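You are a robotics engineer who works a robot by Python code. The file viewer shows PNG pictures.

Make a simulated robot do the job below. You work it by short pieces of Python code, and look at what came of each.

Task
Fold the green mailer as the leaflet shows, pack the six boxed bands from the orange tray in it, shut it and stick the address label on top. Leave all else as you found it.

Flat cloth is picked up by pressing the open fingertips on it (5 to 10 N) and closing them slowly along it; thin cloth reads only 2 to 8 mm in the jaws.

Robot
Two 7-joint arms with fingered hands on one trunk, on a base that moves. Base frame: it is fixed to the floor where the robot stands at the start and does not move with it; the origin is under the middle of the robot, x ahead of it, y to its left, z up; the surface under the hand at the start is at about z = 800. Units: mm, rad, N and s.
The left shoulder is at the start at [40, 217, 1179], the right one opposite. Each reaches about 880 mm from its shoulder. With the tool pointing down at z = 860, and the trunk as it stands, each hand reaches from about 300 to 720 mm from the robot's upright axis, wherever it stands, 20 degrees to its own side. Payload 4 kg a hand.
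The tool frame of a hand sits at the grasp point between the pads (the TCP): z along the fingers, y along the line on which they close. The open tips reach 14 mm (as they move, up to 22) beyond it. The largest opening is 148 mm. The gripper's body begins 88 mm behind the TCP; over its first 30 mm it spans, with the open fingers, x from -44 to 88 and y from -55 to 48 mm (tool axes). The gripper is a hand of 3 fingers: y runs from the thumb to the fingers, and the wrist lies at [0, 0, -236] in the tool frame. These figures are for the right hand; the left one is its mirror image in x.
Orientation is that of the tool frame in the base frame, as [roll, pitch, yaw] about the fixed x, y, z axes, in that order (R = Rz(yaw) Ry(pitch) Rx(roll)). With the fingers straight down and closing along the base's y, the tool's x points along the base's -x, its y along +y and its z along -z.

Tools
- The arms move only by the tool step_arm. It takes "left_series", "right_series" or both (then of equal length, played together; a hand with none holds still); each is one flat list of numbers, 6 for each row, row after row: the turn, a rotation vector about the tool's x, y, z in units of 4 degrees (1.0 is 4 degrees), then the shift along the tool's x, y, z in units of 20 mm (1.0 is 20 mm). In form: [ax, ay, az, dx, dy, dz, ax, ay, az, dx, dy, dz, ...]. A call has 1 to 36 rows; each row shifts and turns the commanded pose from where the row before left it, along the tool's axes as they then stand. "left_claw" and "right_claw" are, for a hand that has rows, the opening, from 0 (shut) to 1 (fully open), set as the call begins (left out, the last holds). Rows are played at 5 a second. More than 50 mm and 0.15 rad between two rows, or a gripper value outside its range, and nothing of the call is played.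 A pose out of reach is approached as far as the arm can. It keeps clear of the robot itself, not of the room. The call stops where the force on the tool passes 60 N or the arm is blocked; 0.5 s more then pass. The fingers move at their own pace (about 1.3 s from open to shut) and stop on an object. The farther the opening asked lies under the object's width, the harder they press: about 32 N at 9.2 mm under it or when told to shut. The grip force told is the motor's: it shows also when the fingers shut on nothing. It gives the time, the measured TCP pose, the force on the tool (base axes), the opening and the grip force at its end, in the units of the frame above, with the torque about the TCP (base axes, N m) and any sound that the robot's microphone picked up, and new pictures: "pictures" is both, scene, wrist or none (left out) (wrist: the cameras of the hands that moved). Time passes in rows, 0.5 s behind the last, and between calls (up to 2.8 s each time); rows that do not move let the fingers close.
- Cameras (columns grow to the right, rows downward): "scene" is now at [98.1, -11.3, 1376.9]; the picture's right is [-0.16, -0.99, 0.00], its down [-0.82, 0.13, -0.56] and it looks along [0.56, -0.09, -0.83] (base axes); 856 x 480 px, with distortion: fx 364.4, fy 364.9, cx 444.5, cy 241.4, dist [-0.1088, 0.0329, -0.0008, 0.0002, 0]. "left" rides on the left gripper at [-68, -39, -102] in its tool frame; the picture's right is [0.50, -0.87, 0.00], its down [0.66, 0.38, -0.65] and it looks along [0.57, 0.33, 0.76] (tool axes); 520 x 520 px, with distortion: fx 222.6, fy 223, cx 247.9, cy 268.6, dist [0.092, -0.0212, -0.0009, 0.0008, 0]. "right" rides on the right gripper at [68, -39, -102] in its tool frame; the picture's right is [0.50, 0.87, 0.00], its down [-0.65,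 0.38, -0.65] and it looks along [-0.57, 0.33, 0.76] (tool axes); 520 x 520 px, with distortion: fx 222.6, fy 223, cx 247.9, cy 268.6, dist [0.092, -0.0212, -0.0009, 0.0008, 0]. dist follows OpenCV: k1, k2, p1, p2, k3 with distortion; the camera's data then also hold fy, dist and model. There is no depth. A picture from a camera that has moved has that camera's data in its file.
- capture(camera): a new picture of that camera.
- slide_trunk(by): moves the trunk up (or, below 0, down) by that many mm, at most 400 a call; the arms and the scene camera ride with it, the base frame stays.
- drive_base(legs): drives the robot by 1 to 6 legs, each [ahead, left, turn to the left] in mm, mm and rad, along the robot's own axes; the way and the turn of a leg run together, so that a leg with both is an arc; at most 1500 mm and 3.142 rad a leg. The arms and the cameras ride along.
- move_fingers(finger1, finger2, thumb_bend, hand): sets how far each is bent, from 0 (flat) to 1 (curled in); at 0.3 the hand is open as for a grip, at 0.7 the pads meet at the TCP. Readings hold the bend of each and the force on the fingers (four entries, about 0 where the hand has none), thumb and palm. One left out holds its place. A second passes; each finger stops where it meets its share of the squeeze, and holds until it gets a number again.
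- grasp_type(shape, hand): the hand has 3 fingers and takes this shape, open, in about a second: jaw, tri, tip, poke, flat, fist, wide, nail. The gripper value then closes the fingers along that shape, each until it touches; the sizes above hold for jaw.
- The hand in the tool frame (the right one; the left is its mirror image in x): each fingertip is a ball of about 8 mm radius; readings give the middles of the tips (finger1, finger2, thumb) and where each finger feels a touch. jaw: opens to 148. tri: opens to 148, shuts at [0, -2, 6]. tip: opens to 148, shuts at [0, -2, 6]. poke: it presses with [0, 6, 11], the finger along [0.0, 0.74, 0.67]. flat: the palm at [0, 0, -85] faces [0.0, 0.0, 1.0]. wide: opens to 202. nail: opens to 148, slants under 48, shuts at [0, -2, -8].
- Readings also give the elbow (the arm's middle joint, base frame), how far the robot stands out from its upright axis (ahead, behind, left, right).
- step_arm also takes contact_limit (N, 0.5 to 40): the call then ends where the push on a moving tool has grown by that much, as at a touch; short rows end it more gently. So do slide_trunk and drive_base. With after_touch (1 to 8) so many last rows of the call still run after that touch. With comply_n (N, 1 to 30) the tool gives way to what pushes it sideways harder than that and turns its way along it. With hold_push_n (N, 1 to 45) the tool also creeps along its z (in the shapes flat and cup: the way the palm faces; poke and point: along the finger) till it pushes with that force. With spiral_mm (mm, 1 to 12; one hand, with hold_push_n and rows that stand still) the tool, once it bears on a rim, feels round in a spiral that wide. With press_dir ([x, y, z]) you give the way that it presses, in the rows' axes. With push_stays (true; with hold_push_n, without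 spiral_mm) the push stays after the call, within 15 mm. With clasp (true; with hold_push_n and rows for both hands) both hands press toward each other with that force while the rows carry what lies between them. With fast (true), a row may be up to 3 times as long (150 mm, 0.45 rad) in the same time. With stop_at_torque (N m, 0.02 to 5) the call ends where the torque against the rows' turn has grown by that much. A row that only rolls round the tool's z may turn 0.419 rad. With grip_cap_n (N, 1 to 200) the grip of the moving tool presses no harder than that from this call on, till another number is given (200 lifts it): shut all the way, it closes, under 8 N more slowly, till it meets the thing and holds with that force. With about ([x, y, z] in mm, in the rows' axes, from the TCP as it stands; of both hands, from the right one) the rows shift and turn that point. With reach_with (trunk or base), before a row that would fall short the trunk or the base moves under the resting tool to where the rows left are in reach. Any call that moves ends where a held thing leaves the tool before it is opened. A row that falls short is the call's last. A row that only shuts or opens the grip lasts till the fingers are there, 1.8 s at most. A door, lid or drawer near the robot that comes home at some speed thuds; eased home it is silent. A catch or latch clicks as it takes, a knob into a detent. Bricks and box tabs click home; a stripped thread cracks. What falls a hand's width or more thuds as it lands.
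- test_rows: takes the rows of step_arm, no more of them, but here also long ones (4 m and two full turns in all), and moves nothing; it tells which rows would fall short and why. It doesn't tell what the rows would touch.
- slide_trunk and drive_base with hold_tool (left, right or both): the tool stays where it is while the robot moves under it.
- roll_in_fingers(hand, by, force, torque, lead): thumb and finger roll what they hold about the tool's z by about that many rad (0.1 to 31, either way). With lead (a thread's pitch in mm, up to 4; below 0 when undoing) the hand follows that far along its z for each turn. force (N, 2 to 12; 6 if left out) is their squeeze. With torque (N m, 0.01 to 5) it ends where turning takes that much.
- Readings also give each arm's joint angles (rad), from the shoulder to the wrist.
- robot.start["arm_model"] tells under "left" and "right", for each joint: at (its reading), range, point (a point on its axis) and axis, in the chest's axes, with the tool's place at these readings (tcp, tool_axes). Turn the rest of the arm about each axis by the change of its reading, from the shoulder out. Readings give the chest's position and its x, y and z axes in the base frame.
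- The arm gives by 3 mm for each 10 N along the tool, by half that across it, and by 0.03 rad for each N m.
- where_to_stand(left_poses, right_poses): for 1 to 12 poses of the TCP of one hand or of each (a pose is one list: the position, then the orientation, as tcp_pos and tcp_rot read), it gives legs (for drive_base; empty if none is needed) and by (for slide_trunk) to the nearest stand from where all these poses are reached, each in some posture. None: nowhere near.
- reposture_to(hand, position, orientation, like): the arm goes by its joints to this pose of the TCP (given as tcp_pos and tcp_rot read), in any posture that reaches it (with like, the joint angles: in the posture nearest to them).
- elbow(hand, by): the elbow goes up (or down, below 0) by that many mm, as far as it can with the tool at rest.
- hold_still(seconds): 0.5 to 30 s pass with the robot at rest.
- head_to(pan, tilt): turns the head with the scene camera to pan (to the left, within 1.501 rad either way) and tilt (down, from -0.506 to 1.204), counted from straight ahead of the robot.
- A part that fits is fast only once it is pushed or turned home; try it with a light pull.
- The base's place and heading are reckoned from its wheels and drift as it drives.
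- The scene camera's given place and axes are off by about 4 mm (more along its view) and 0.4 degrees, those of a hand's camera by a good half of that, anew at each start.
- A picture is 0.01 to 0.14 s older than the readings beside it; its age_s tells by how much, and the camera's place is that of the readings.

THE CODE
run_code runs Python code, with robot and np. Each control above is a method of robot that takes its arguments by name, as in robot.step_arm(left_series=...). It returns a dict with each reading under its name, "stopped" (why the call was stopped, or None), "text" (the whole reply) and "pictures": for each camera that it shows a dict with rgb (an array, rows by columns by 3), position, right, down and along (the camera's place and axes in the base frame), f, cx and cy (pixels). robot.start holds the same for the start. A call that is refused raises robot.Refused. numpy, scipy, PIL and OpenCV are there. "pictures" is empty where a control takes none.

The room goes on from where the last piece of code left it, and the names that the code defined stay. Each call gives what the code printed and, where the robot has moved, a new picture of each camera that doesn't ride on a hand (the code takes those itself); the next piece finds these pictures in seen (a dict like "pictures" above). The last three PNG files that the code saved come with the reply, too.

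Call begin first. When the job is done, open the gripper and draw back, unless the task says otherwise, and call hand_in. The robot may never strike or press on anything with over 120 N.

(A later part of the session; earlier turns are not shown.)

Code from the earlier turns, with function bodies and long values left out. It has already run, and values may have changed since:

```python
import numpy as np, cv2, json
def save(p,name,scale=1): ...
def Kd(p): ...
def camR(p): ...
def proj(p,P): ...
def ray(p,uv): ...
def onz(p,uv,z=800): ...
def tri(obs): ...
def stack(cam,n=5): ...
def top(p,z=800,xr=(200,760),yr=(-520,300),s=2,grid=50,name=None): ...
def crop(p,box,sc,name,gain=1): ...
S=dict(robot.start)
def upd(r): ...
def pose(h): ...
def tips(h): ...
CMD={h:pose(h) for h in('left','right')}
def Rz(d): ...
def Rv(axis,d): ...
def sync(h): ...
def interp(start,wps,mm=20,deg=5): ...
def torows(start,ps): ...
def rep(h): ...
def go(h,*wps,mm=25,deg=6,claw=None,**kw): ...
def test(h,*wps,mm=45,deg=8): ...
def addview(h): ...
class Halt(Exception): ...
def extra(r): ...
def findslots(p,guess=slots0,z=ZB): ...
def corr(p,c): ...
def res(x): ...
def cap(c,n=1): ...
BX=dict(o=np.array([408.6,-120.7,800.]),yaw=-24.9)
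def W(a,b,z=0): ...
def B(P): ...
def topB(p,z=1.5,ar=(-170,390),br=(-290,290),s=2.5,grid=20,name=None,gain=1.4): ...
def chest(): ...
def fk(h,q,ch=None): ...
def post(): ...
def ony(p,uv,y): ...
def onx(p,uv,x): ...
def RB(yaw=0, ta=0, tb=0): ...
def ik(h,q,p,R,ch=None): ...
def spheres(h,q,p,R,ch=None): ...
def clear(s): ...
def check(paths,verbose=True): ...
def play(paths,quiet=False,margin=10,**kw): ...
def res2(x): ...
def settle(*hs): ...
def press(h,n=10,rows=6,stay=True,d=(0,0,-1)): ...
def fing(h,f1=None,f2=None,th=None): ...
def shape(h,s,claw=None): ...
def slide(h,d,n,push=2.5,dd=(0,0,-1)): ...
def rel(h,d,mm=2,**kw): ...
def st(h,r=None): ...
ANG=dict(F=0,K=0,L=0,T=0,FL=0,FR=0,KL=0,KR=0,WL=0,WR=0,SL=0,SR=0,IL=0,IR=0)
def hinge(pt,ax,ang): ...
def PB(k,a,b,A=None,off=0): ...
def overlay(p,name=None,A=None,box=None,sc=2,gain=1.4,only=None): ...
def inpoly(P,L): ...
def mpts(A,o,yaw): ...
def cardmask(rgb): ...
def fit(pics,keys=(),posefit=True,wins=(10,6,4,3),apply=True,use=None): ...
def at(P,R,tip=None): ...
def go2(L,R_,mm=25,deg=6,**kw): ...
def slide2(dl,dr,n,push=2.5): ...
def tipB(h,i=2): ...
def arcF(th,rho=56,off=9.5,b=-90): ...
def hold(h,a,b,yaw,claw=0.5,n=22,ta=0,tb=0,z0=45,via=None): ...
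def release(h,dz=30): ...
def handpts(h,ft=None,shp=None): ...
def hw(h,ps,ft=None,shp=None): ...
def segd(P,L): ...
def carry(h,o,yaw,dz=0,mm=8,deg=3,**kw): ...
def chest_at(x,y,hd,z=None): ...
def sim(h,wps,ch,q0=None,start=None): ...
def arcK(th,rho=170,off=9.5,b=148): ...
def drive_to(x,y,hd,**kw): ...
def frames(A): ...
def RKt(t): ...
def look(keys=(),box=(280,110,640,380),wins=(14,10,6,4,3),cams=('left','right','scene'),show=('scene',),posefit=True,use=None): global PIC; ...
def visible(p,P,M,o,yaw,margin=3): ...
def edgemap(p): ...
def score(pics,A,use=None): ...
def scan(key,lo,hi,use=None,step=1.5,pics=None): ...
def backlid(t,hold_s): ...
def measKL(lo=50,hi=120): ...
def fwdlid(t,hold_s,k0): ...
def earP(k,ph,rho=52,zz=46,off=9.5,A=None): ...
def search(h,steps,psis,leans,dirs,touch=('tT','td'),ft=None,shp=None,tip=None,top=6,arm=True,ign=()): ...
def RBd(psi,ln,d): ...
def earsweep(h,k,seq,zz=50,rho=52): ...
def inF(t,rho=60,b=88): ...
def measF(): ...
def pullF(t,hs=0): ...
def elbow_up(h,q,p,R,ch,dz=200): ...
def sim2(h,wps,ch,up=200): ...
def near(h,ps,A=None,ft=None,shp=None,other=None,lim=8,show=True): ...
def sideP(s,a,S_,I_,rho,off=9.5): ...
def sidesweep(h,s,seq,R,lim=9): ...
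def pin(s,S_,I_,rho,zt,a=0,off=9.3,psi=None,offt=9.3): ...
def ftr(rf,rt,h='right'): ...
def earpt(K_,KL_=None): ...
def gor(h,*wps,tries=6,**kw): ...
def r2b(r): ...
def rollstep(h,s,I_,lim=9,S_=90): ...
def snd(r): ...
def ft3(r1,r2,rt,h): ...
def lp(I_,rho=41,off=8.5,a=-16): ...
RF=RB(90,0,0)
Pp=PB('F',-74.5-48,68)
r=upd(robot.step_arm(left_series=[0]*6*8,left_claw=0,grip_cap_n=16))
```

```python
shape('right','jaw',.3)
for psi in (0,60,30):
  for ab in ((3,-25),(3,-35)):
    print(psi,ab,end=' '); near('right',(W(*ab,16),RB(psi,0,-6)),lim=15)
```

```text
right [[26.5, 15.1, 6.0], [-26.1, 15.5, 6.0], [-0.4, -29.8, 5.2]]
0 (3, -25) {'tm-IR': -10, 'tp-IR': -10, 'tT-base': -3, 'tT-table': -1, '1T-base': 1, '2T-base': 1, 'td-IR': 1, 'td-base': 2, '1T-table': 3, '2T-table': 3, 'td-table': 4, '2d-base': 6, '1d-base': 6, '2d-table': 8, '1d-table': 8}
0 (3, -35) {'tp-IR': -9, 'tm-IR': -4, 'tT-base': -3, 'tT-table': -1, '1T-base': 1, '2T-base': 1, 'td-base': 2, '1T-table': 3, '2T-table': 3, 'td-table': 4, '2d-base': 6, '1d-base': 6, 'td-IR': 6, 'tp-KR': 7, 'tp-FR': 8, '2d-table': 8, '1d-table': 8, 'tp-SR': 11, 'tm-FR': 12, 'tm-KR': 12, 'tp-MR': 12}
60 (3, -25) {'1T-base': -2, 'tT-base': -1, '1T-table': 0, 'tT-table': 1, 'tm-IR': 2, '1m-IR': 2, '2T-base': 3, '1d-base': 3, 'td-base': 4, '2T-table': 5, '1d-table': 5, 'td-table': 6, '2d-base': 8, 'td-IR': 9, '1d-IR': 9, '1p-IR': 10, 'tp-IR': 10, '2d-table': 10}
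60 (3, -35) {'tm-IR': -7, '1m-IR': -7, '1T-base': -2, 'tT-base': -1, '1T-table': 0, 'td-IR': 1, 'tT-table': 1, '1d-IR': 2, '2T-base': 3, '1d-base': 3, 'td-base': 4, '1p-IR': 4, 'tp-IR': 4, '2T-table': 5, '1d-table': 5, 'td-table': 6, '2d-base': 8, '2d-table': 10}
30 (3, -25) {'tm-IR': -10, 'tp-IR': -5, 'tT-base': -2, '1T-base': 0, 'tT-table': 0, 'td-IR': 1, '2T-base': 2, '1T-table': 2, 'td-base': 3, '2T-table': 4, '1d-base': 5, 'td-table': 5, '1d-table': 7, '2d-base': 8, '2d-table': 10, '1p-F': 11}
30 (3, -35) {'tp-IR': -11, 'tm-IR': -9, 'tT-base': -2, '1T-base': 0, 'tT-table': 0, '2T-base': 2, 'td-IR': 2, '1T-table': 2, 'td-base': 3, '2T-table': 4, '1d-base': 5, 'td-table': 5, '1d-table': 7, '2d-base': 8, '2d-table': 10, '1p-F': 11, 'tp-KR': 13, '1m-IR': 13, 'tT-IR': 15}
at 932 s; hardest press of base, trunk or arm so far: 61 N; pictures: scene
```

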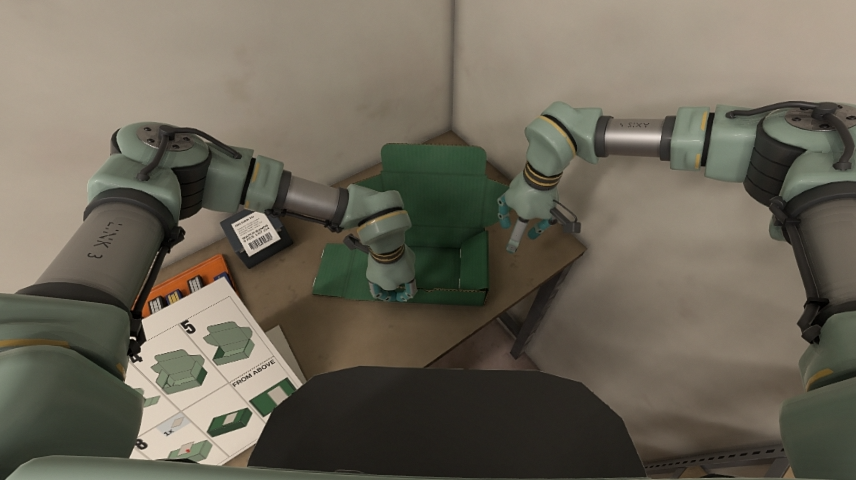

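```python
near('right',(W(3,-16,16),RB(60,0,0)),lim=15)
hold('right',3,-16,60,claw=.3,n=15,z0=45,via=[(W(0,-16,110),RB(60,0,0))])
look(('K','F'),show=(),wins=(6,4,3))
for i in range(3):
    r=gor('left',CMD['left'][0]+Rz(BX['yaw'])@np.array([1.5,0,0]),mm=1,quiet=True); r=upd(robot.step_arm(left_series=[0]*6*3)); print(Rz(-BX['yaw'])@np.array(S['left_mean force']))
    if np.linalg.norm(S['left_mean force'])>4: break
look(('K','F'),show=('left',),wins=(6,4,3))
```

```text
{'body-OTHER': -9, 'tT-base': 0, '1T-base': 0, '2T-base': 0, 'tT-table': 2, '1T-table': 2, '2T-table': 2, '2d-base': 5, 'td-base': 5, '1d-base': 5, '2d-table': 7, 'td-table': 7, '1d-table': 7, 'tm-IR': 14, '1m-IR': 14}
Traceback (most recent call last):
  File "code119", line 3, in <module>
    hold('right',3,-16,60,claw=.3,n=15,z0=45,via=[(W(0,-16,110),RB(60,0,0))])
    ~~~~^^^^^^^^^^^^^^^^^^^^^^^^^^^^^^^^^^^^^^^^^^^^^^^^^^^^^^^^^^^^^^^^^^^^^
  File "code35", line 4, in hold
    go(h,*(via or []),(W(a,b,z0),R),claw=claw,deg=8,quiet=True); go(h,W(a,b,26),quiet=True)
    ~~^^^^^^^^^^^^^^^^^^^^^^^^^^^^^^^^^^^^^^^^^^^^^^^^^^^^^^^^^
  File "code6", line 47, in go
    return play({h:interp(CMD[h],wps,mm,deg)},**kw)
  File "code17", line 55, in play
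    if bad: raise Halt(f'predicted clearance {bad}')
            ^^^^^^^^^^^^^^^^^^^^^^^^^^^^^^^^^^^^^^^^
Halt: predicted clearance {'arms': (-18, 8)}
at 932 s; hardest press of base, trunk or arm so far: 61 N; pictures: none, as the robot has not moved
```

```python
near('right',(W(3,-14,16),RB(60,0,-8)),lim=15)
hold('right',3,-14,60,claw=.3,n=15,z0=45,tb=-8,via=[(W(0,-18,110),RB(60,0,-8))])
look(('K','F'),show=(),wins=(6,4,3))
for i in range(3):
    r=gor('left',CMD['left'][0]+Rz(BX['yaw'])@np.array([1.5,0,0]),mm=1,quiet=True); r=upd(robot.step_arm(left_series=[0]*6*3)); print(Rz(-BX['yaw'])@np.array(S['left_mean force']))
    if np.linalg.norm(S['left_mean force'])>4: break
look(('K','F'),show=('left',),wins=(6,4,3))
```

```text
{'tT-base': -2, '1T-base': -2, 'tT-table': 0, '1T-table': 0, '1d-base': 2, 'td-base': 3, '2T-base': 4, '1d-table': 4, 'td-table': 5, '2T-table': 6, '2d-base': 9, 'tm-IR': 11, '1m-IR': 11, '2d-table': 11, 'body-OTHER': 15}
  >> stopped in row 5 (right hand): the force on the tool changed by as much as was asked; the commanded pose now lies on the row's line, as far along as the tool got
r t=940.3 p=[ 376.7 -201.8  819.2] err=[-1.   0.2 -1.8] 0.3deg F=[-4.3, 1.1, 15.9] ff=[10.8, 0.0, 0.0, 0.1, 4.9, 0.0] w=43.9 elb=[121.1, -298.1, 1193.8]
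r tips [[-22.5, -28.5, 11.2], [3.6, 16.8, 17.2], [29.9, -27.9, 12.3]] F [-4.  -1.8 15.9] [[28.4, 11.2, 15.0], None, [5.0, -32.3, 15.4]] [10.8, 0.0, 4.9]
fit [ 383.3 -187.3  -38.5] {'K': 81.9, 'F': 88.0} n 1041 med 0.51
[-0.85475465  2.87266331  0.02      ]
[-1.03325046  3.30572133 -0.08      ]
[-2.37261945  3.54339907 -0.11      ]
fit [ 384.6 -186.7  -38.9] {'K': 81.8, 'F': 92.7} n 1060 med 0.55
at 948 s; hardest press of base, trunk or arm so far: 61 N; pictures: scene, left_o.png
```

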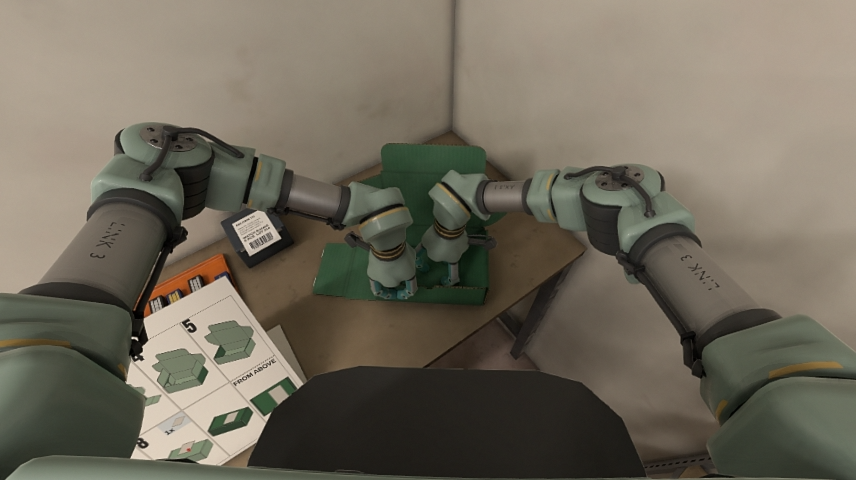

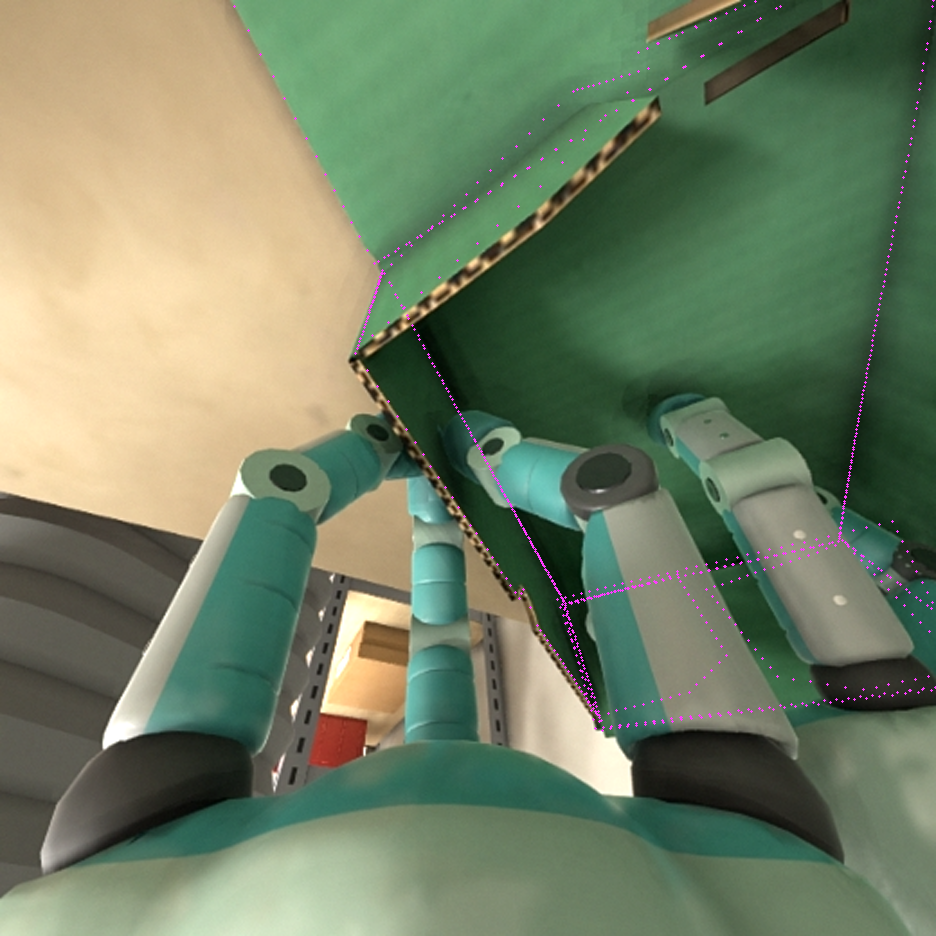

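```python
for t in (5,10,15,30):
    r=upd(robot.hold_still(seconds=t)); print(t,(Rz(-BX['yaw'])@np.array(S['left_mean force'])).round(2))
r=upd(robot.step_arm(left_series=[0]*6*8,left_claw=.35)); extra(r)
look(('K','F','FL'),show=('left',),wins=(8,6,4,3))
r=upd(robot.hold_still(seconds=10))
look(('K','F','FL'),show=(),wins=(6,4,3))
```

```text
5 [-2.07  3.21 -0.03]
10 [-1.83  3.06  0.02]
15 [-2.04  2.88  0.  ]
30 [-2.1   2.59  0.02]
fit [ 384.4 -188.1  -38.7] {'K': 81.9, 'F': 92.6, 'FL': 61.6} n 1090 med 0.49
fit [ 384.3 -188.2  -38.7] {'K': 81.7, 'F': 92.6, 'FL': 62.9} n 1058 med 0.48
at 1021 s; hardest press of base, trunk or arm so far: 61 N; pictures: scene, left_o.png
```

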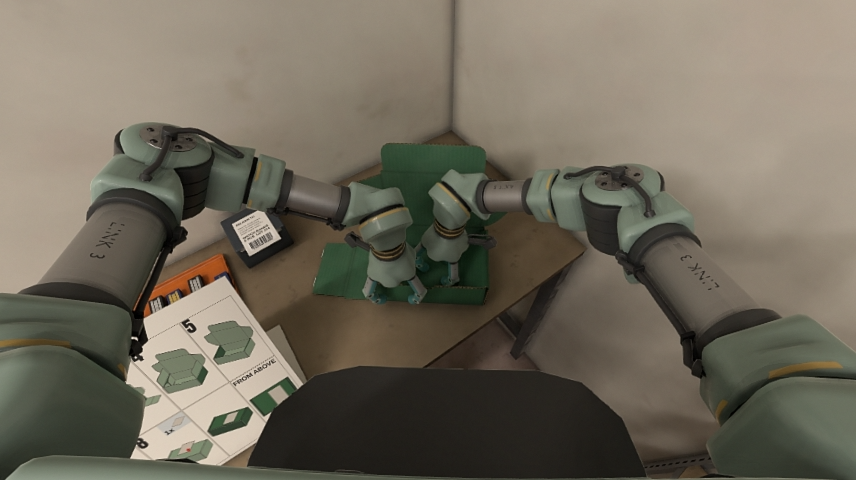

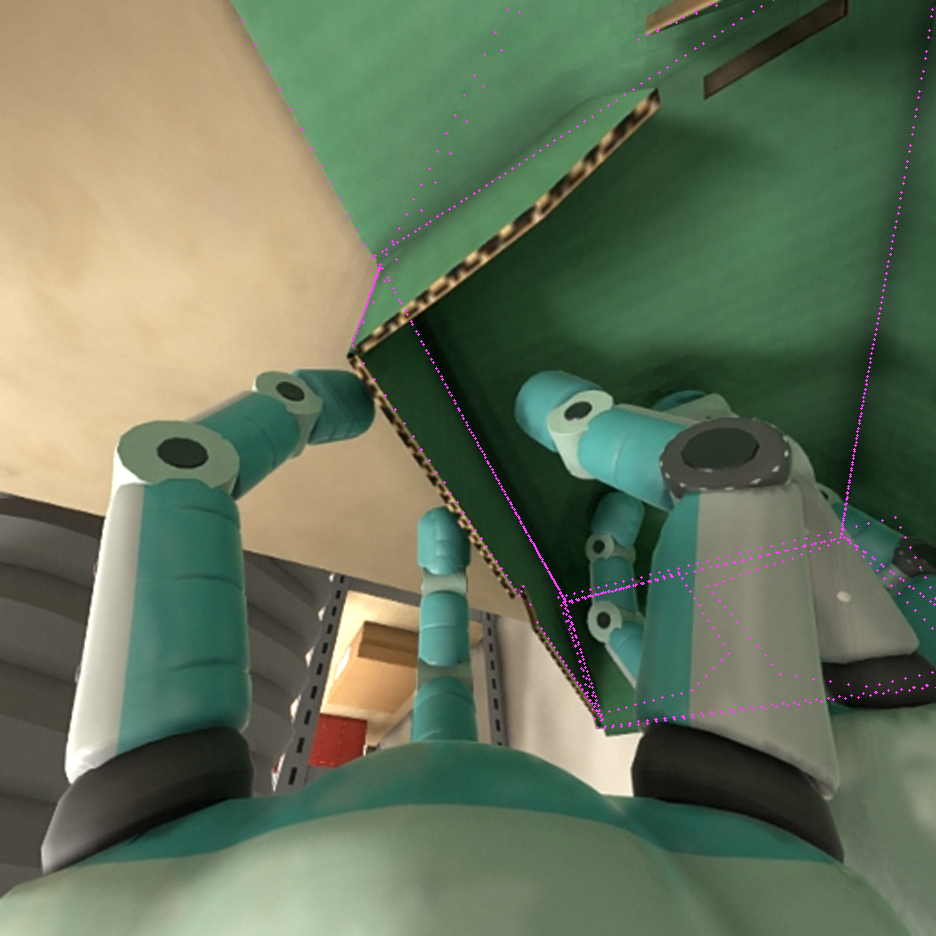

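```python
ANG['FL']=86
gor('left',CMD['left'][0]+Rz(BX['yaw'])@np.array([-1.0,0,0]),mm=1,quiet=True)
r=upd(robot.step_arm(left_series=[0]*6*8,left_claw=0,grip_cap_n=8)); extra(r)
look(('F',),show=(),wins=(4,3))
for i in range(4):
    if ANG['F']<90.9: break
    r=gor('left',CMD['left'][0]+Rz(BX['yaw'])@np.array([-1.0,0,0]),mm=1,quiet=True); r=upd(robot.step_arm(left_series=[0]*6*3)); print((Rz(-BX['yaw'])@np.array(S['left_mean force'])).round(2))
    look(('F',),show=(),wins=(4,3))
r=upd(robot.step_arm(left_series=[0]*6*8,left_claw=.35)); extra(r)
look(('K','F','FL'),show=('left',),wins=(5,4,3))
```

```text
fit [ 385.8 -188.2  -38.8] {'F': 93.1} n 1038 med 0.66
[-0.09  0.99  0.  ]
fit [ 386.1 -188.1  -38.8] {'F': 93.1} n 1032 med 0.53
[0.67 0.37 0.22]
fit [ 384.9 -187.   -38.8] {'F': 91.4} n 1042 med 0.55
[0.68 0.29 0.23]
fit [ 384.7 -187.9  -38.6] {'F': 89.8} n 1031 med 0.55
fit [ 384.7 -188.1  -38.6] {'K': 81.9, 'F': 89.6, 'FL': 84.4} n 1057 med 0.49
at 1032 s; hardest press of base, trunk or arm so far: 61 N; pictures: scene, left_o.png
```

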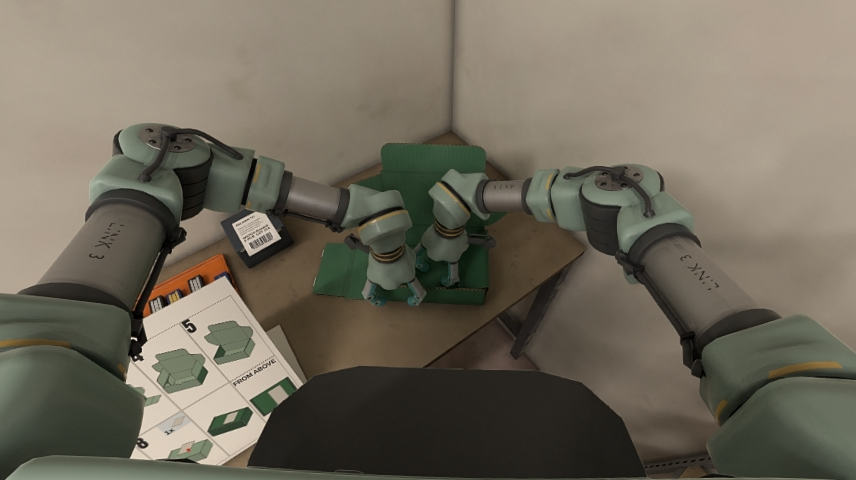

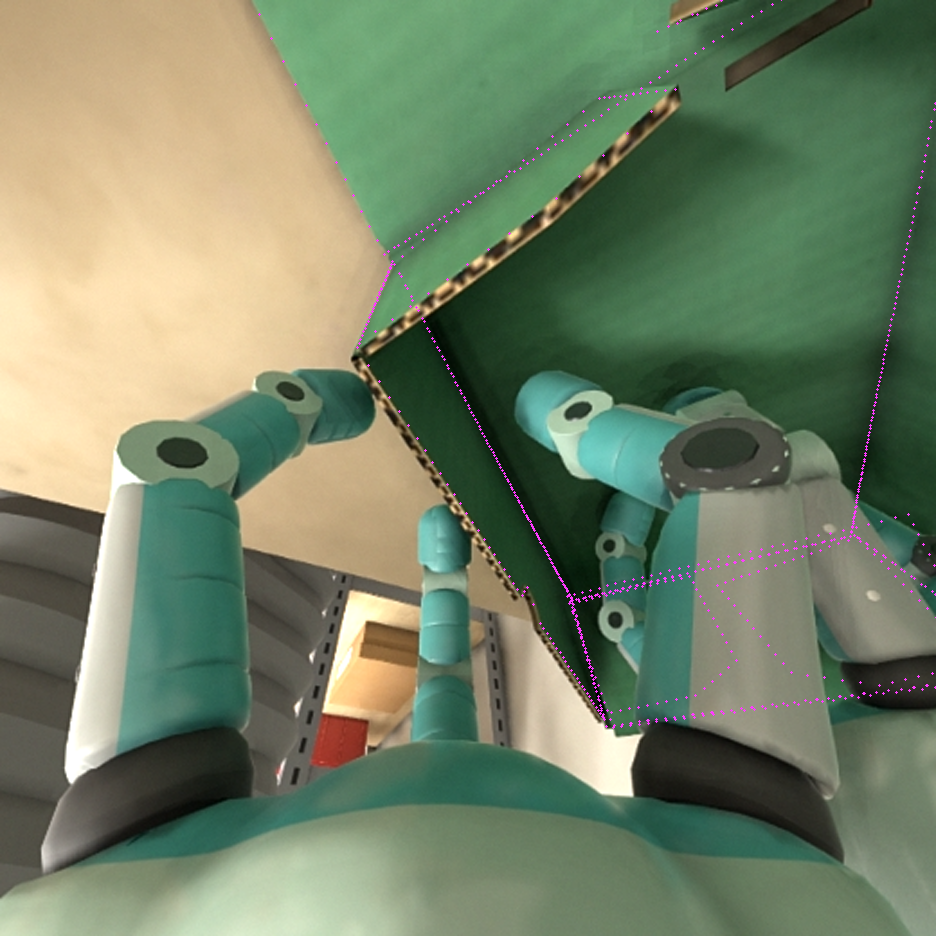

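```python
sync('left'); gor('left',CMD['left'][0]+[0,0,52],mm=10,quiet=True)
RE=RB(170,-7,0); ANG['KL']=77; P=W(*earpt(ANG['K']))
gor('left',(W(-40,105,110),RB(130,-3,0)),at(P+[0,0,48],RE,(0,-2,6)),claw=.36,deg=8); settle('left')
look(('K','F','KL','FL'),show=('left',),wins=(8,5,3))
P=W(*earpt(ANG['K'])); near('left',at(P,RE,(0,-2,6)),lim=12)
```

```text
clear: {'arms': (24, 0)}
l t=1036.2 p=[ 481.3 -107.1  902.5] err=[ 0.9 -0.1 -0.7] 0.2deg F=[-0.5, 0.8, -1.1] ff=[0.0, 0.1, 0.0, 0.0, 0.0, 0.0] w=54.2 elb=[457.5, 173.8, 1244.4]
fit [ 384.9 -189.6  -38.9] {'K': 81.9, 'F': 89.6, 'KL': 77.1, 'FL': 83.7} n 1326 med 0.52
{'1d-FL': 0, '1T-FL': 0, '1m-FL': 1, '2T-KL': 9, '2d-KL': 10}
at 1037 s; hardest press of base, trunk or arm so far: 61 N; pictures: scene, left_o.png
```

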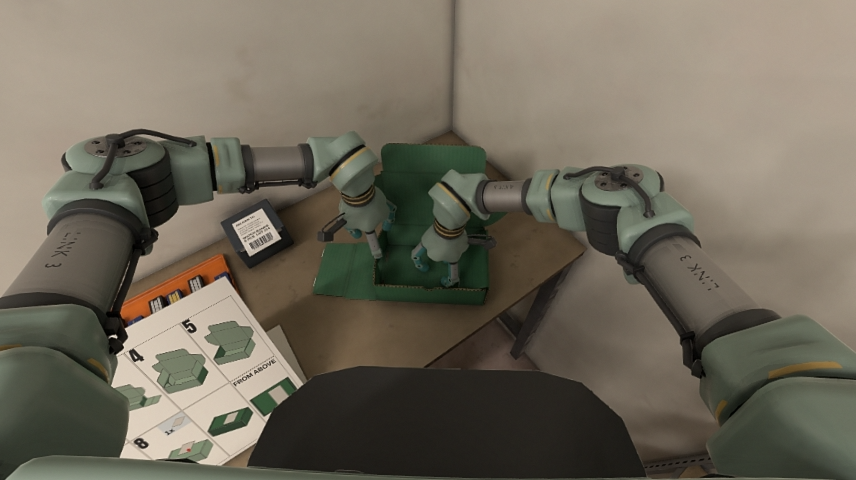

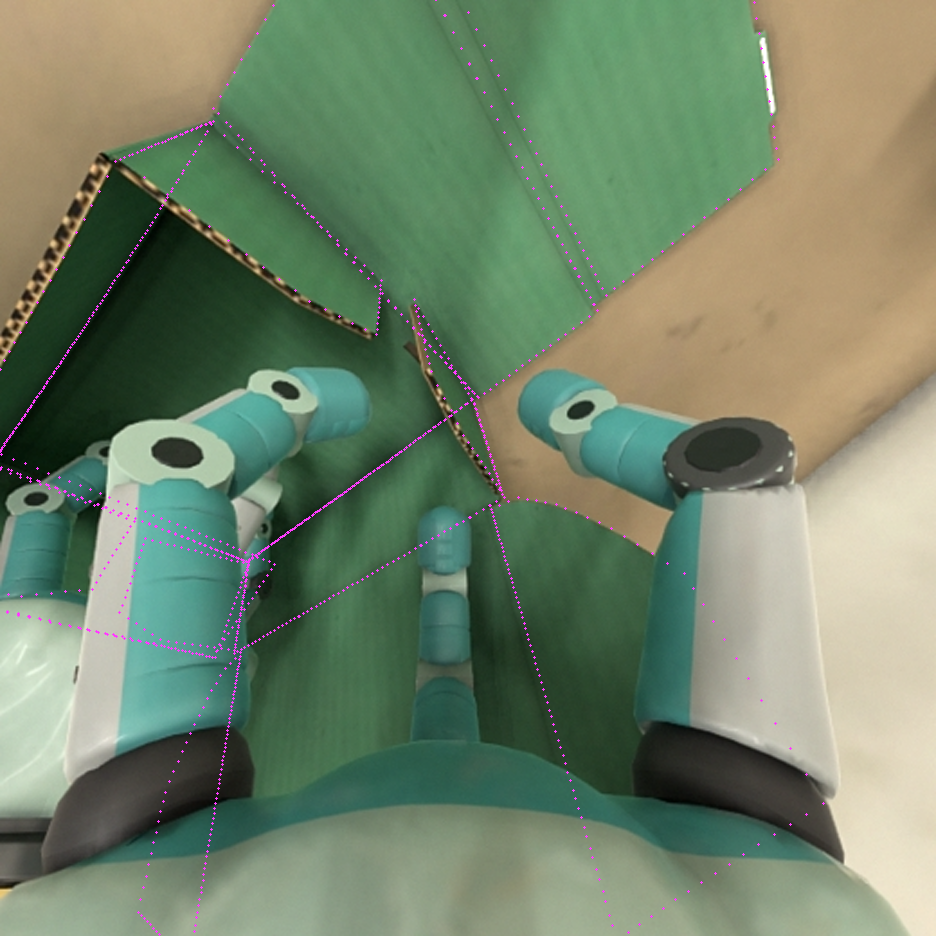

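```python
RE=RB(176,-7,0); P=W(*earpt(ANG['K'],84)); near('left',at(P,RE,(0,-2,6)),lim=12)
gor('left',at(P+[0,0,45],RE,(0,-2,6)),quiet=True); gor('left',at(P,RE,(0,-2,6)),mm=10,quiet=True); settle('left')
r=upd(robot.step_arm(left_series=[0]*6*8,left_claw=0,grip_cap_n=12)); extra(r); print(S['left_fingertips'],S['left_finger forces'],S['left_ft_force'])
for K_ in (85,88,90.5):
    r=gor('left',at(W(*earpt(K_,89)),RE,(0,-2,6)),mm=2.5,quiet=True); print(K_,S['left_ft_force'],S['left_finger forces'])
settle('left'); ANG['K']=90; ANG['KL']=89
look(('K','L','F'),show=('scene',),wins=(10,8,5,3))
```

```text
{'1d-FL': 10, '1T-FL': 10, '2p-L': 11, '1m-FL': 11}
[[-5.7, 4.1, 4.6], [5.5, 4.4, 5.2], [-0.2, -9.5, 5.5]] [0.1, 11.2, 0.0, 0.0, 11.0, 0.0] [0.7, -1.2, -0.3]
85 [2.4, -0.8, 0.8] [12.1, 0.0, 0.1, 0.1, 11.8, 0.1]
88 [2.6, -0.8, 0.0] [0.0, 0.1, 0.1, 0.1, 11.7, 0.0]
90.5 [3.2, -1.1, 0.4] [0.0, 0.0, 0.0, 0.0, 11.7, 0.0]
fit [ 384.7 -188.6  -38.9] {'K': 89.6, 'L': -2.9, 'F': 88.4} n 1122 med 0.53
at 1048 s; hardest press of base, trunk or arm so far: 61 N; pictures: scene, scene_o.png
```

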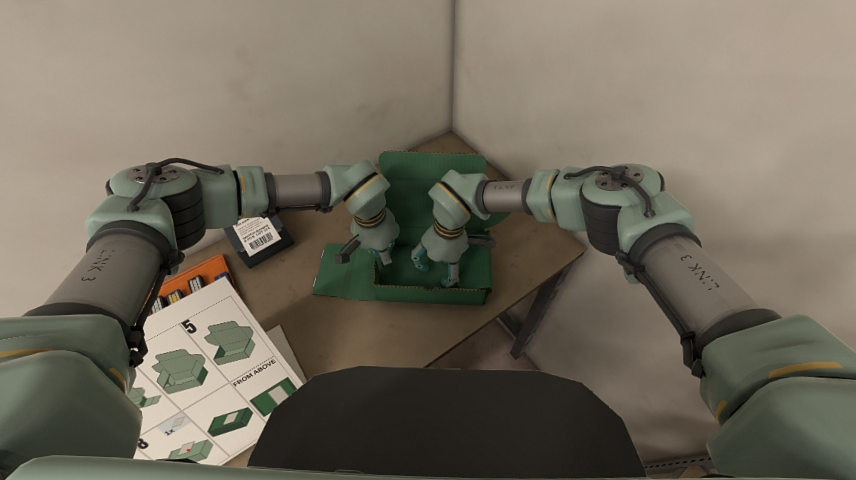

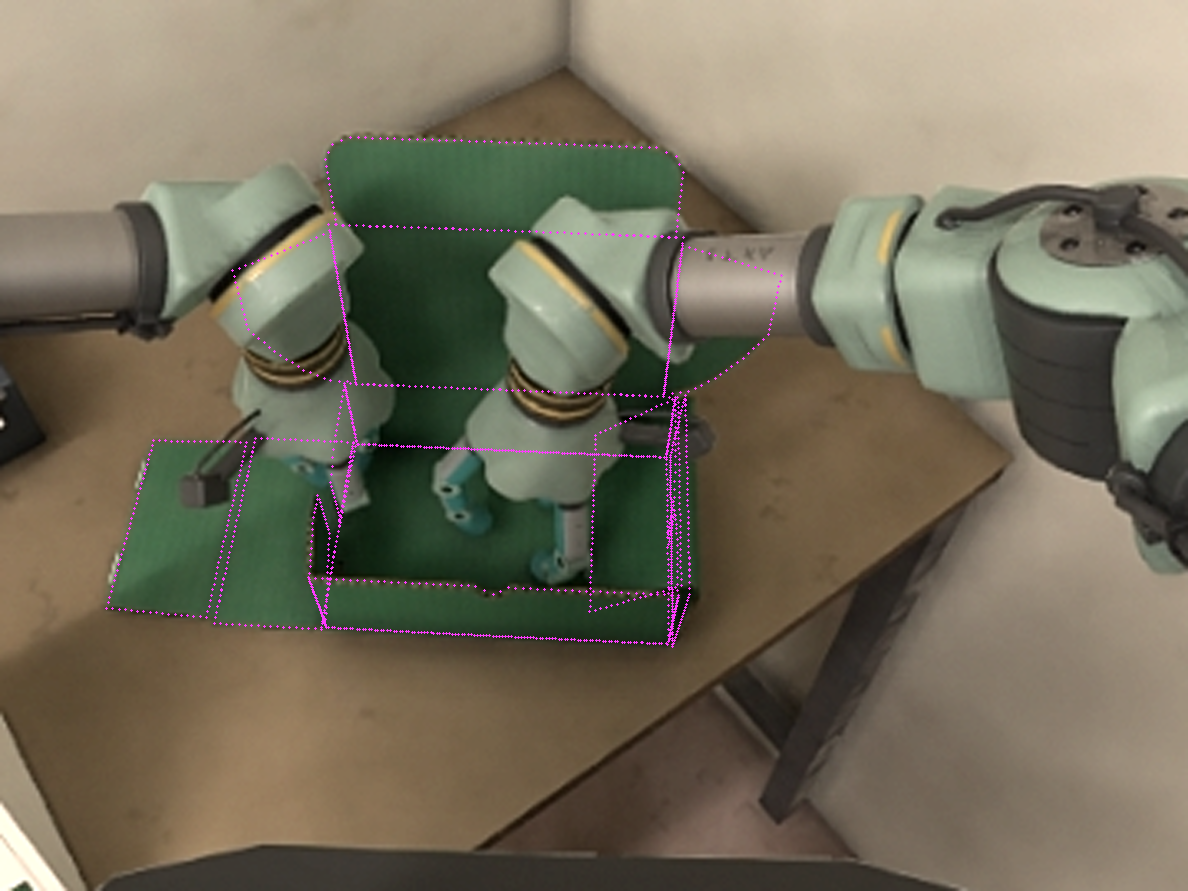

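```python
release('right',25); gor('right',(W(0,-18,108),RB(60,0,-8)),mm=15,quiet=True)
ANG['L']=0.5
gor('right',(W(0,-100,112),RB(0,0,-3)),claw=.55,deg=8,quiet=True); settle('right')
look(('K','F','SR','IR'),show=('scene','right'),wins=(10,8,5,3))
print(S['left_ft_force'],B(np.array(tips('left'))).round(1))
```

```text
r tips [[-24.8, -29.1, 28.5], [1.6, 17.0, 35.4], [27.4, -27.8, 30.2]] F [ 0.4  0.3 -0.2] None [0.1, 0.0, 0.0]
fit [ 382.1 -187.1  -38.7] {'K': 86.4, 'F': 91.6, 'SR': 81.2, 'IR': 125.6} n 1229 med 0.56
[0.2, 0.6, 1.4] [[ 15.  107.2  45.3]
 [ 25.9 105.9  46.4]
 [ 21.3 120.1  45.4]]
at 1054 s; hardest press of base, trunk or arm so far: 61 N; pictures: scene, scene_o.png, right_o.png
```

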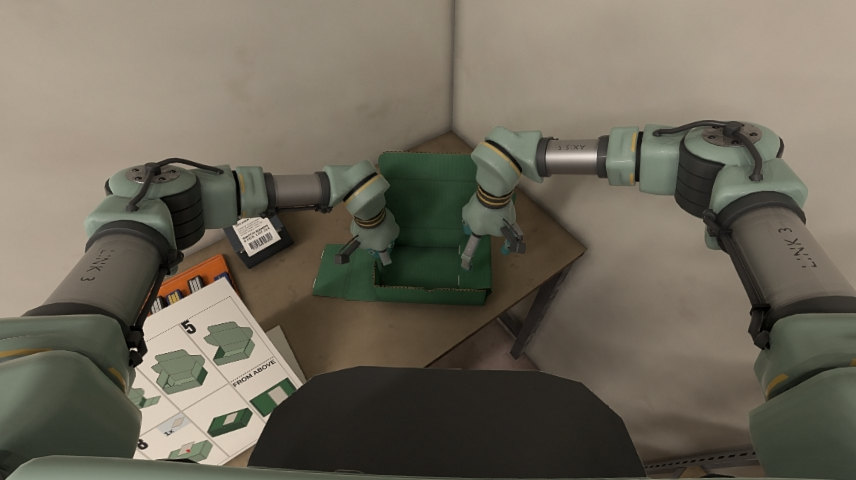

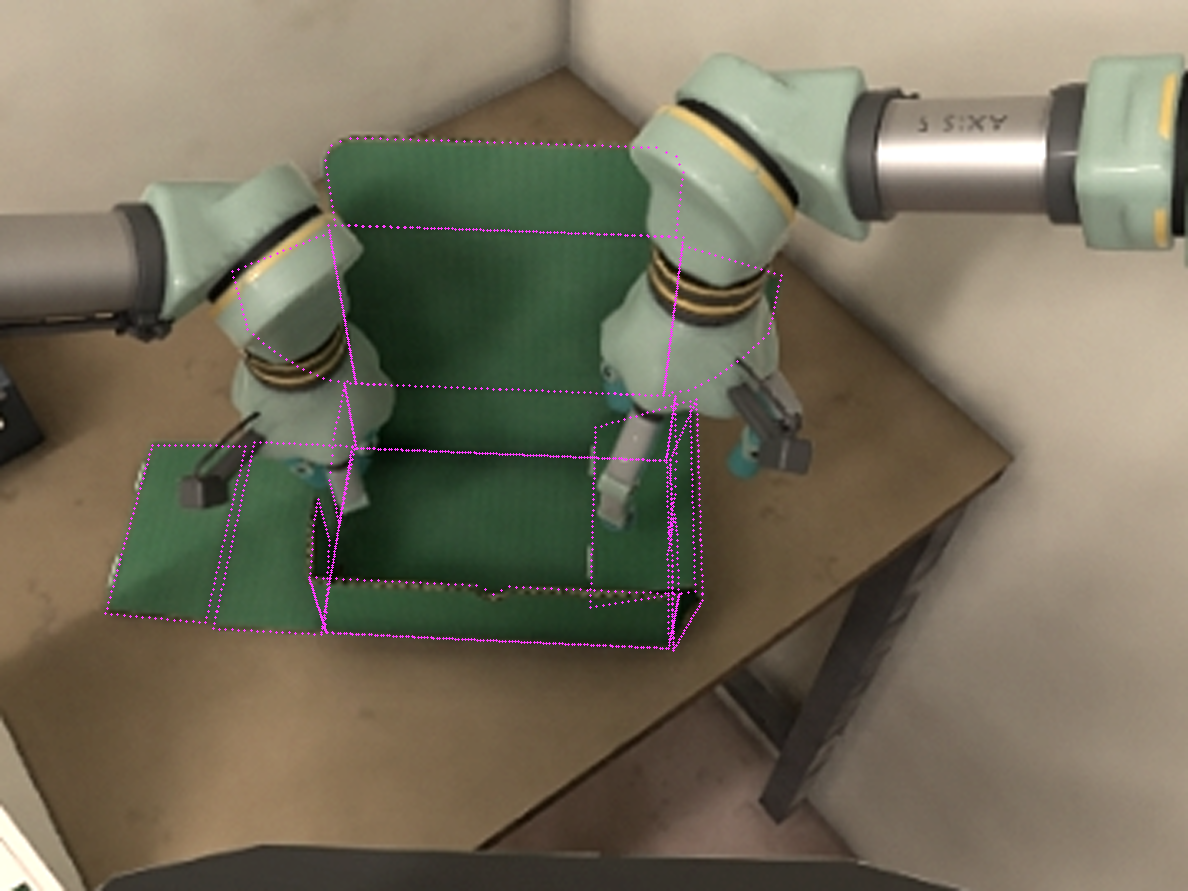

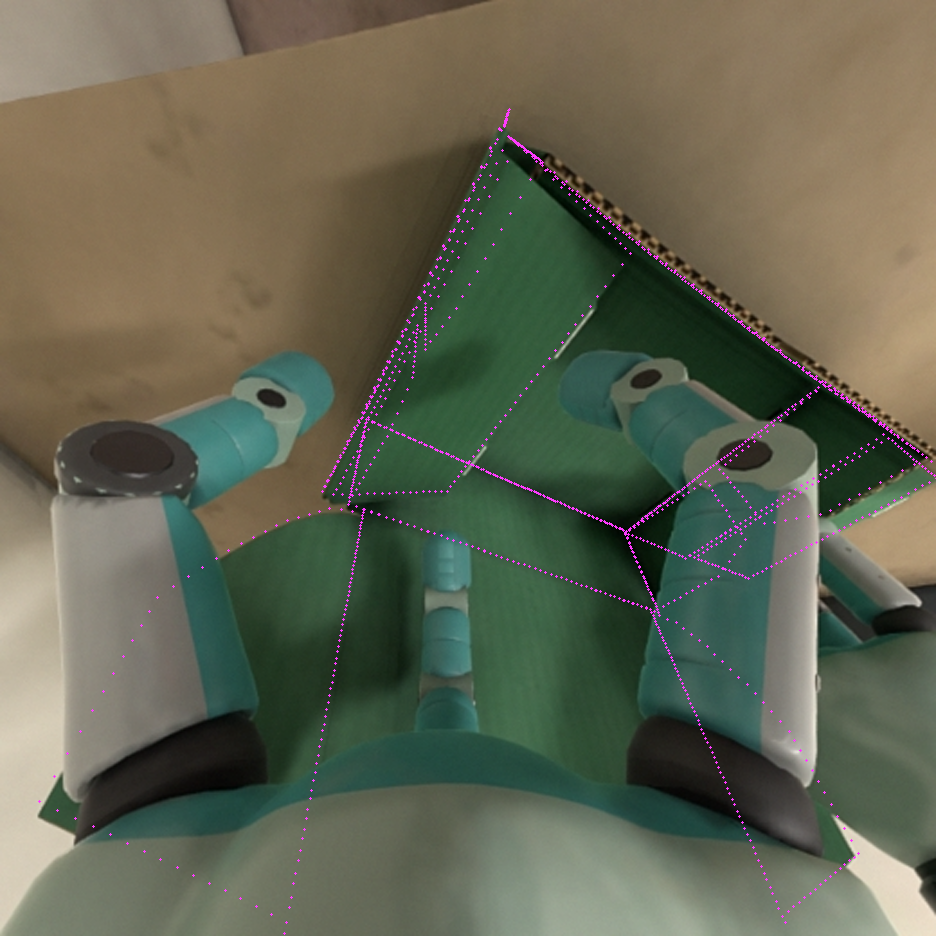

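```python
gor('left',CMD['left'][0]+Rz(BX['yaw'])@np.array([-2.5,0,-3.6]),mm=1.5,quiet=True); settle('left'); print(S['left_ft_force'])
ANG['K']=89.5
ps,r_,th=pin(-1,81,126,45,55,off=11,offt=12); print(r_,th)
b=r2b(r_); fing('right',b,b,b); fing('right',b,b,b)
near('right',ps,lim=8)
gor('right',(ps[0]+[0,0,40],ps[1]),mm=10,quiet=True); gor('right',ps,mm=6,quiet=True); print(S['right_finger forces'])
try:
    for S_,I_ in ((84,129),(87,133),(90,138),(90,147),(90,155)): rollstep('right',-1,I_,S_=S_)
except Halt as e: print(e)
ANG.update(IR=I_,SR=90)
look(('K','F','SR','IR'),show=('scene','right'),wins=(8,5,3))
```

```text
[0.4, 0.3, 3.0]
40.184486262926605 11.541445466273492
right [[35.7, 20.8, 6.5], [-36.0, 21.0, 6.2], [0.6, -41.7, 6.5]]
right [[35.7, 20.8, 6.5], [-36.0, 21.0, 6.2], [0.6, -41.7, 6.5]]
{'1T-IR': 1, '2T-IR': 2, 'tT-SR': 4, 'td-SR': 6, '1d-IR': 6, '2d-IR': 6}
[1.6, 2.6, 0.0, 0.1, 0.1, 0.1]
  >> stopped in row 2 (right hand): the held thing left the tool; the commanded pose is now the measured one
r t=1061.9 p=[ 323.1 -259.3  860.2] err=[0. 0. 0.] 0.0deg F=[0.9, 1.2, 1.0] ff=[1.1, 0.1, 0.1, 0.0, 0.0, 0.1] w=56.2 elb=[52.3, -376.8, 1206.9]
129 r 36.7 [0.0, 0.0, 0.0, 0.0, 0.1, 0.0] [0.3, 0.3, 0.0, 0.1, 0.0, 0.0] [0.4, 1.0, 0.4] [[-33.0, -76.0, 59.0], [33.0, -75.0, 60.0], [-0.0, -132.0, 49.0]] []
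133 r 35.6 [1.2, 2.5, 0.1, 0.0, 0.8, 0.1] [4.7, 1.1, 0.0, 0.0, 2.2, 0.1] [0.2, 1.2, 5.3] [[-33.0, -73.0, 55.0], [32.0, -74.0, 58.0], [-0.0, -130.0, 51.0]] []
138 r 34.0 [9.4, 0.0, 0.0, 0.1, 2.5, 0.1] [3.3, 5.6, 0.1, 0.0, 7.3, 0.1] [-2.1, 1.3, 8.7] [[-32.0, -69.0, 53.0], [31.0, -70.0, 53.0], [0.0, -127.0, 51.0]] []
147 r 30.8 [5.1, 10.7, 0.0, 0.0, 3.6, 0.0] [5.7, 8.2, 0.0, 0.0, 3.8, 0.0] [-1.3, 2.2, 14.9] [[-31.0, -70.0, 50.0], [33.0, -70.0, 51.0], [2.0, -127.0, 51.0]] []
155 r 27.5 [10.2, 7.2, 0.0, 0.0, 3.4, 0.0] [9.1, 7.7, 0.0, 0.0, 4.0, 0.0] [0.4, 1.8, 18.7] [[-31.0, -69.0, 49.0], [32.0, -68.0, 49.0], [3.0, -126.0, 48.0]] []
force
fit [ 381.7 -189.7  -38.5] {'K': 87.4, 'F': 91.5, 'SR': 86.5, 'IR': 138.5} n 1036 med 0.48
at 1074 s; hardest press of base, trunk or arm so far: 61 N; pictures: scene, scene_o.png, right_o.png
```

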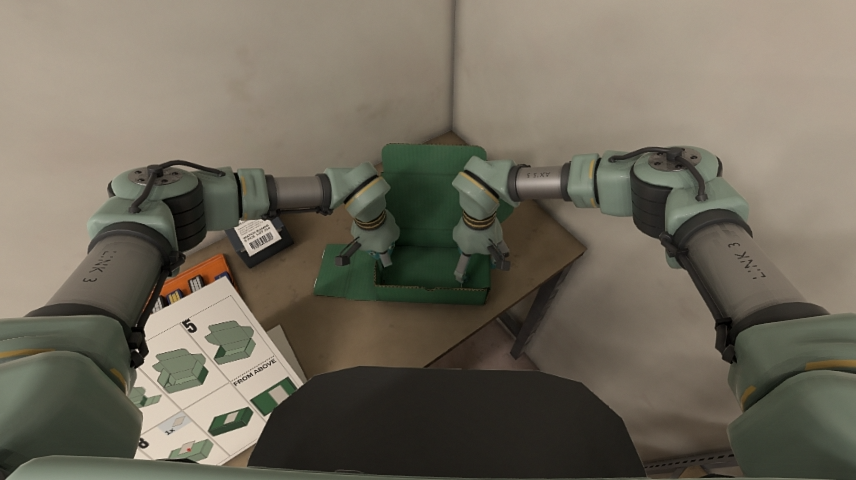

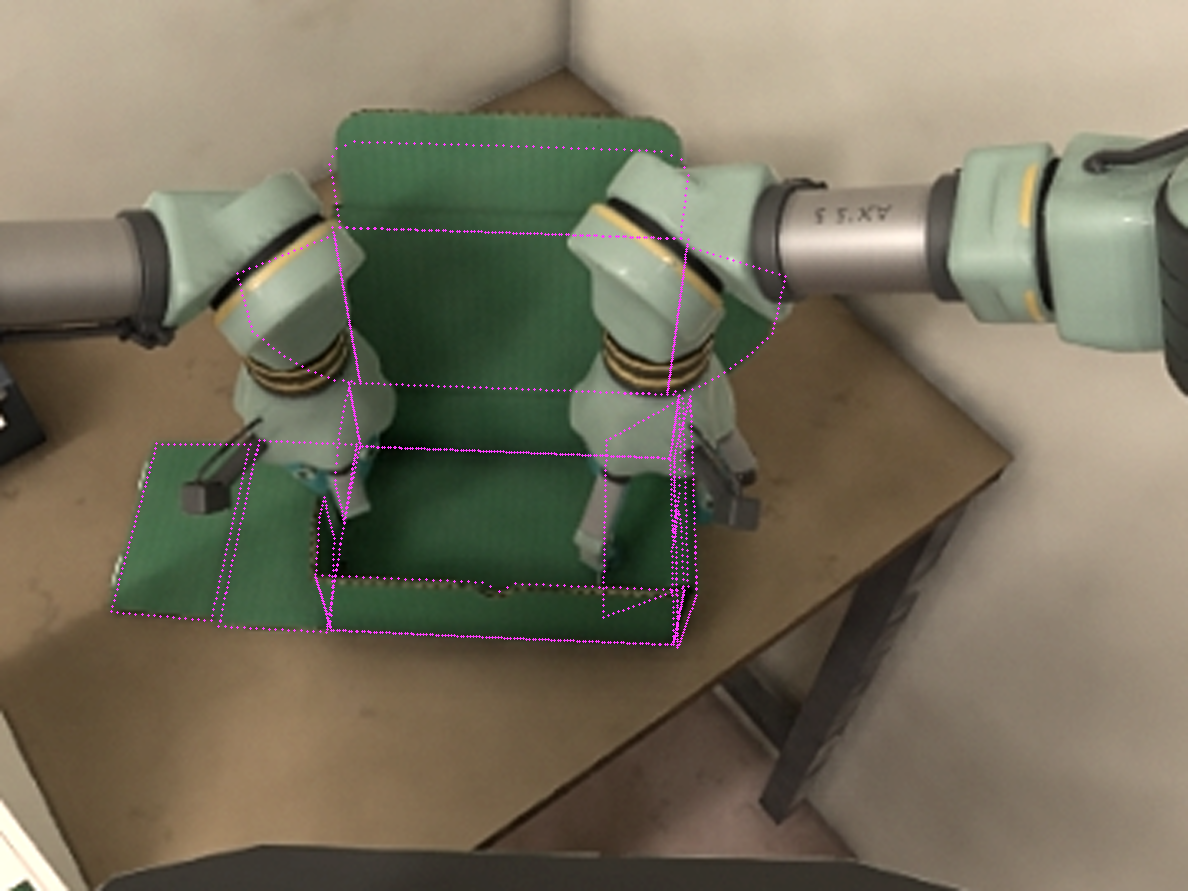

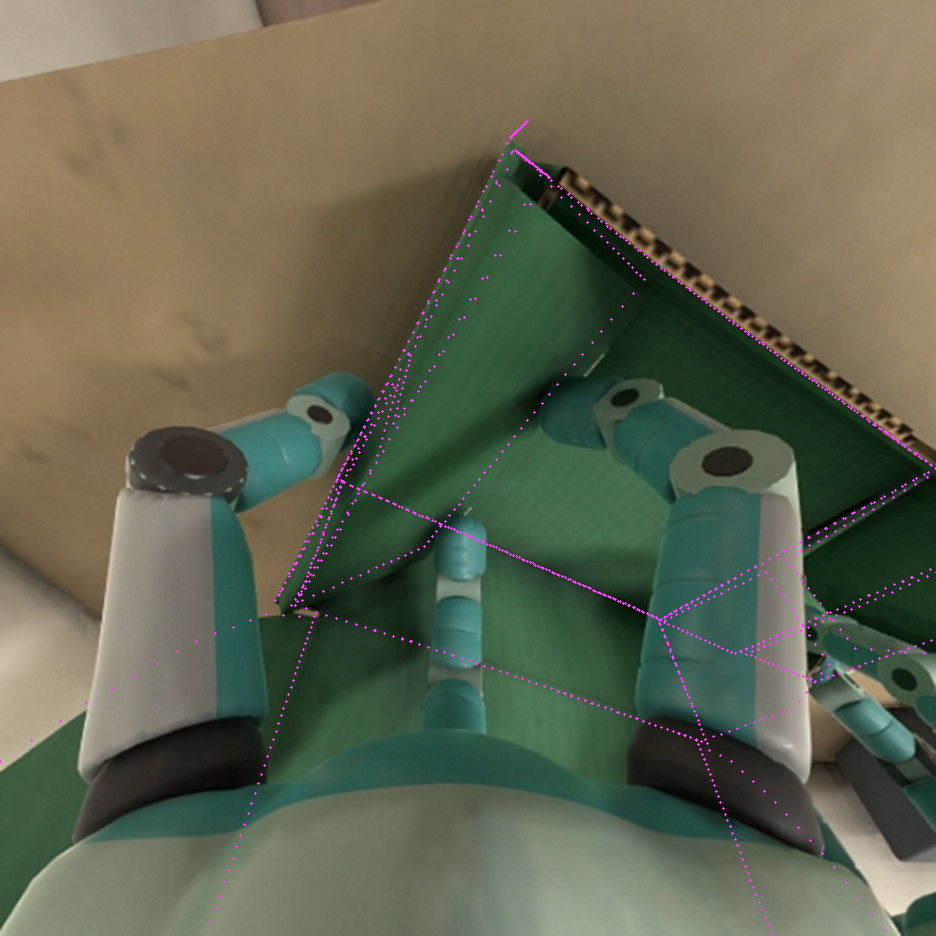

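```python
fing('right',.42,.42,.5); 
sync('right'); gor('right',(CMD['right'][0]+Rz(BX['yaw'])@np.array([-8,-4,14]),RB(0,-2,-4)),mm=4,quiet=True); settle('right')
print(S['right_finger forces'],S['right_ft_force'],S['left_ft_force'],B(np.array(tips('right'))).round(0))
ANG.update(IR=128,SR=83)
look(('K','L','F','SR','IR'),show=('scene','right','left'),wins=(10,8,5,3))
```

```text
right [[52.7, 35.2, 5.6], [-51.9, 35.1, 5.4], [0.3, -44.8, 7.6]]
[0.0, 0.0, 0.0, 0.1, 0.0, 0.1] [0.3, -0.4, 0.3] [-0.9, -0.3, 0.7] [[ -60.  -69.   54.]
 [  43.  -69.   58.]
 [  -9. -144.   51.]]
fit [ 379.8 -195.9  -38.6] {'K': 89.5, 'L': 0.9, 'F': 86.1, 'SR': 85.0, 'IR': 129.1} n 1192 med 0.66
at 1078 s; hardest press of base, trunk or arm so far: 61 N; pictures: scene, scene_o.png, right_o.png, left_o.png
```

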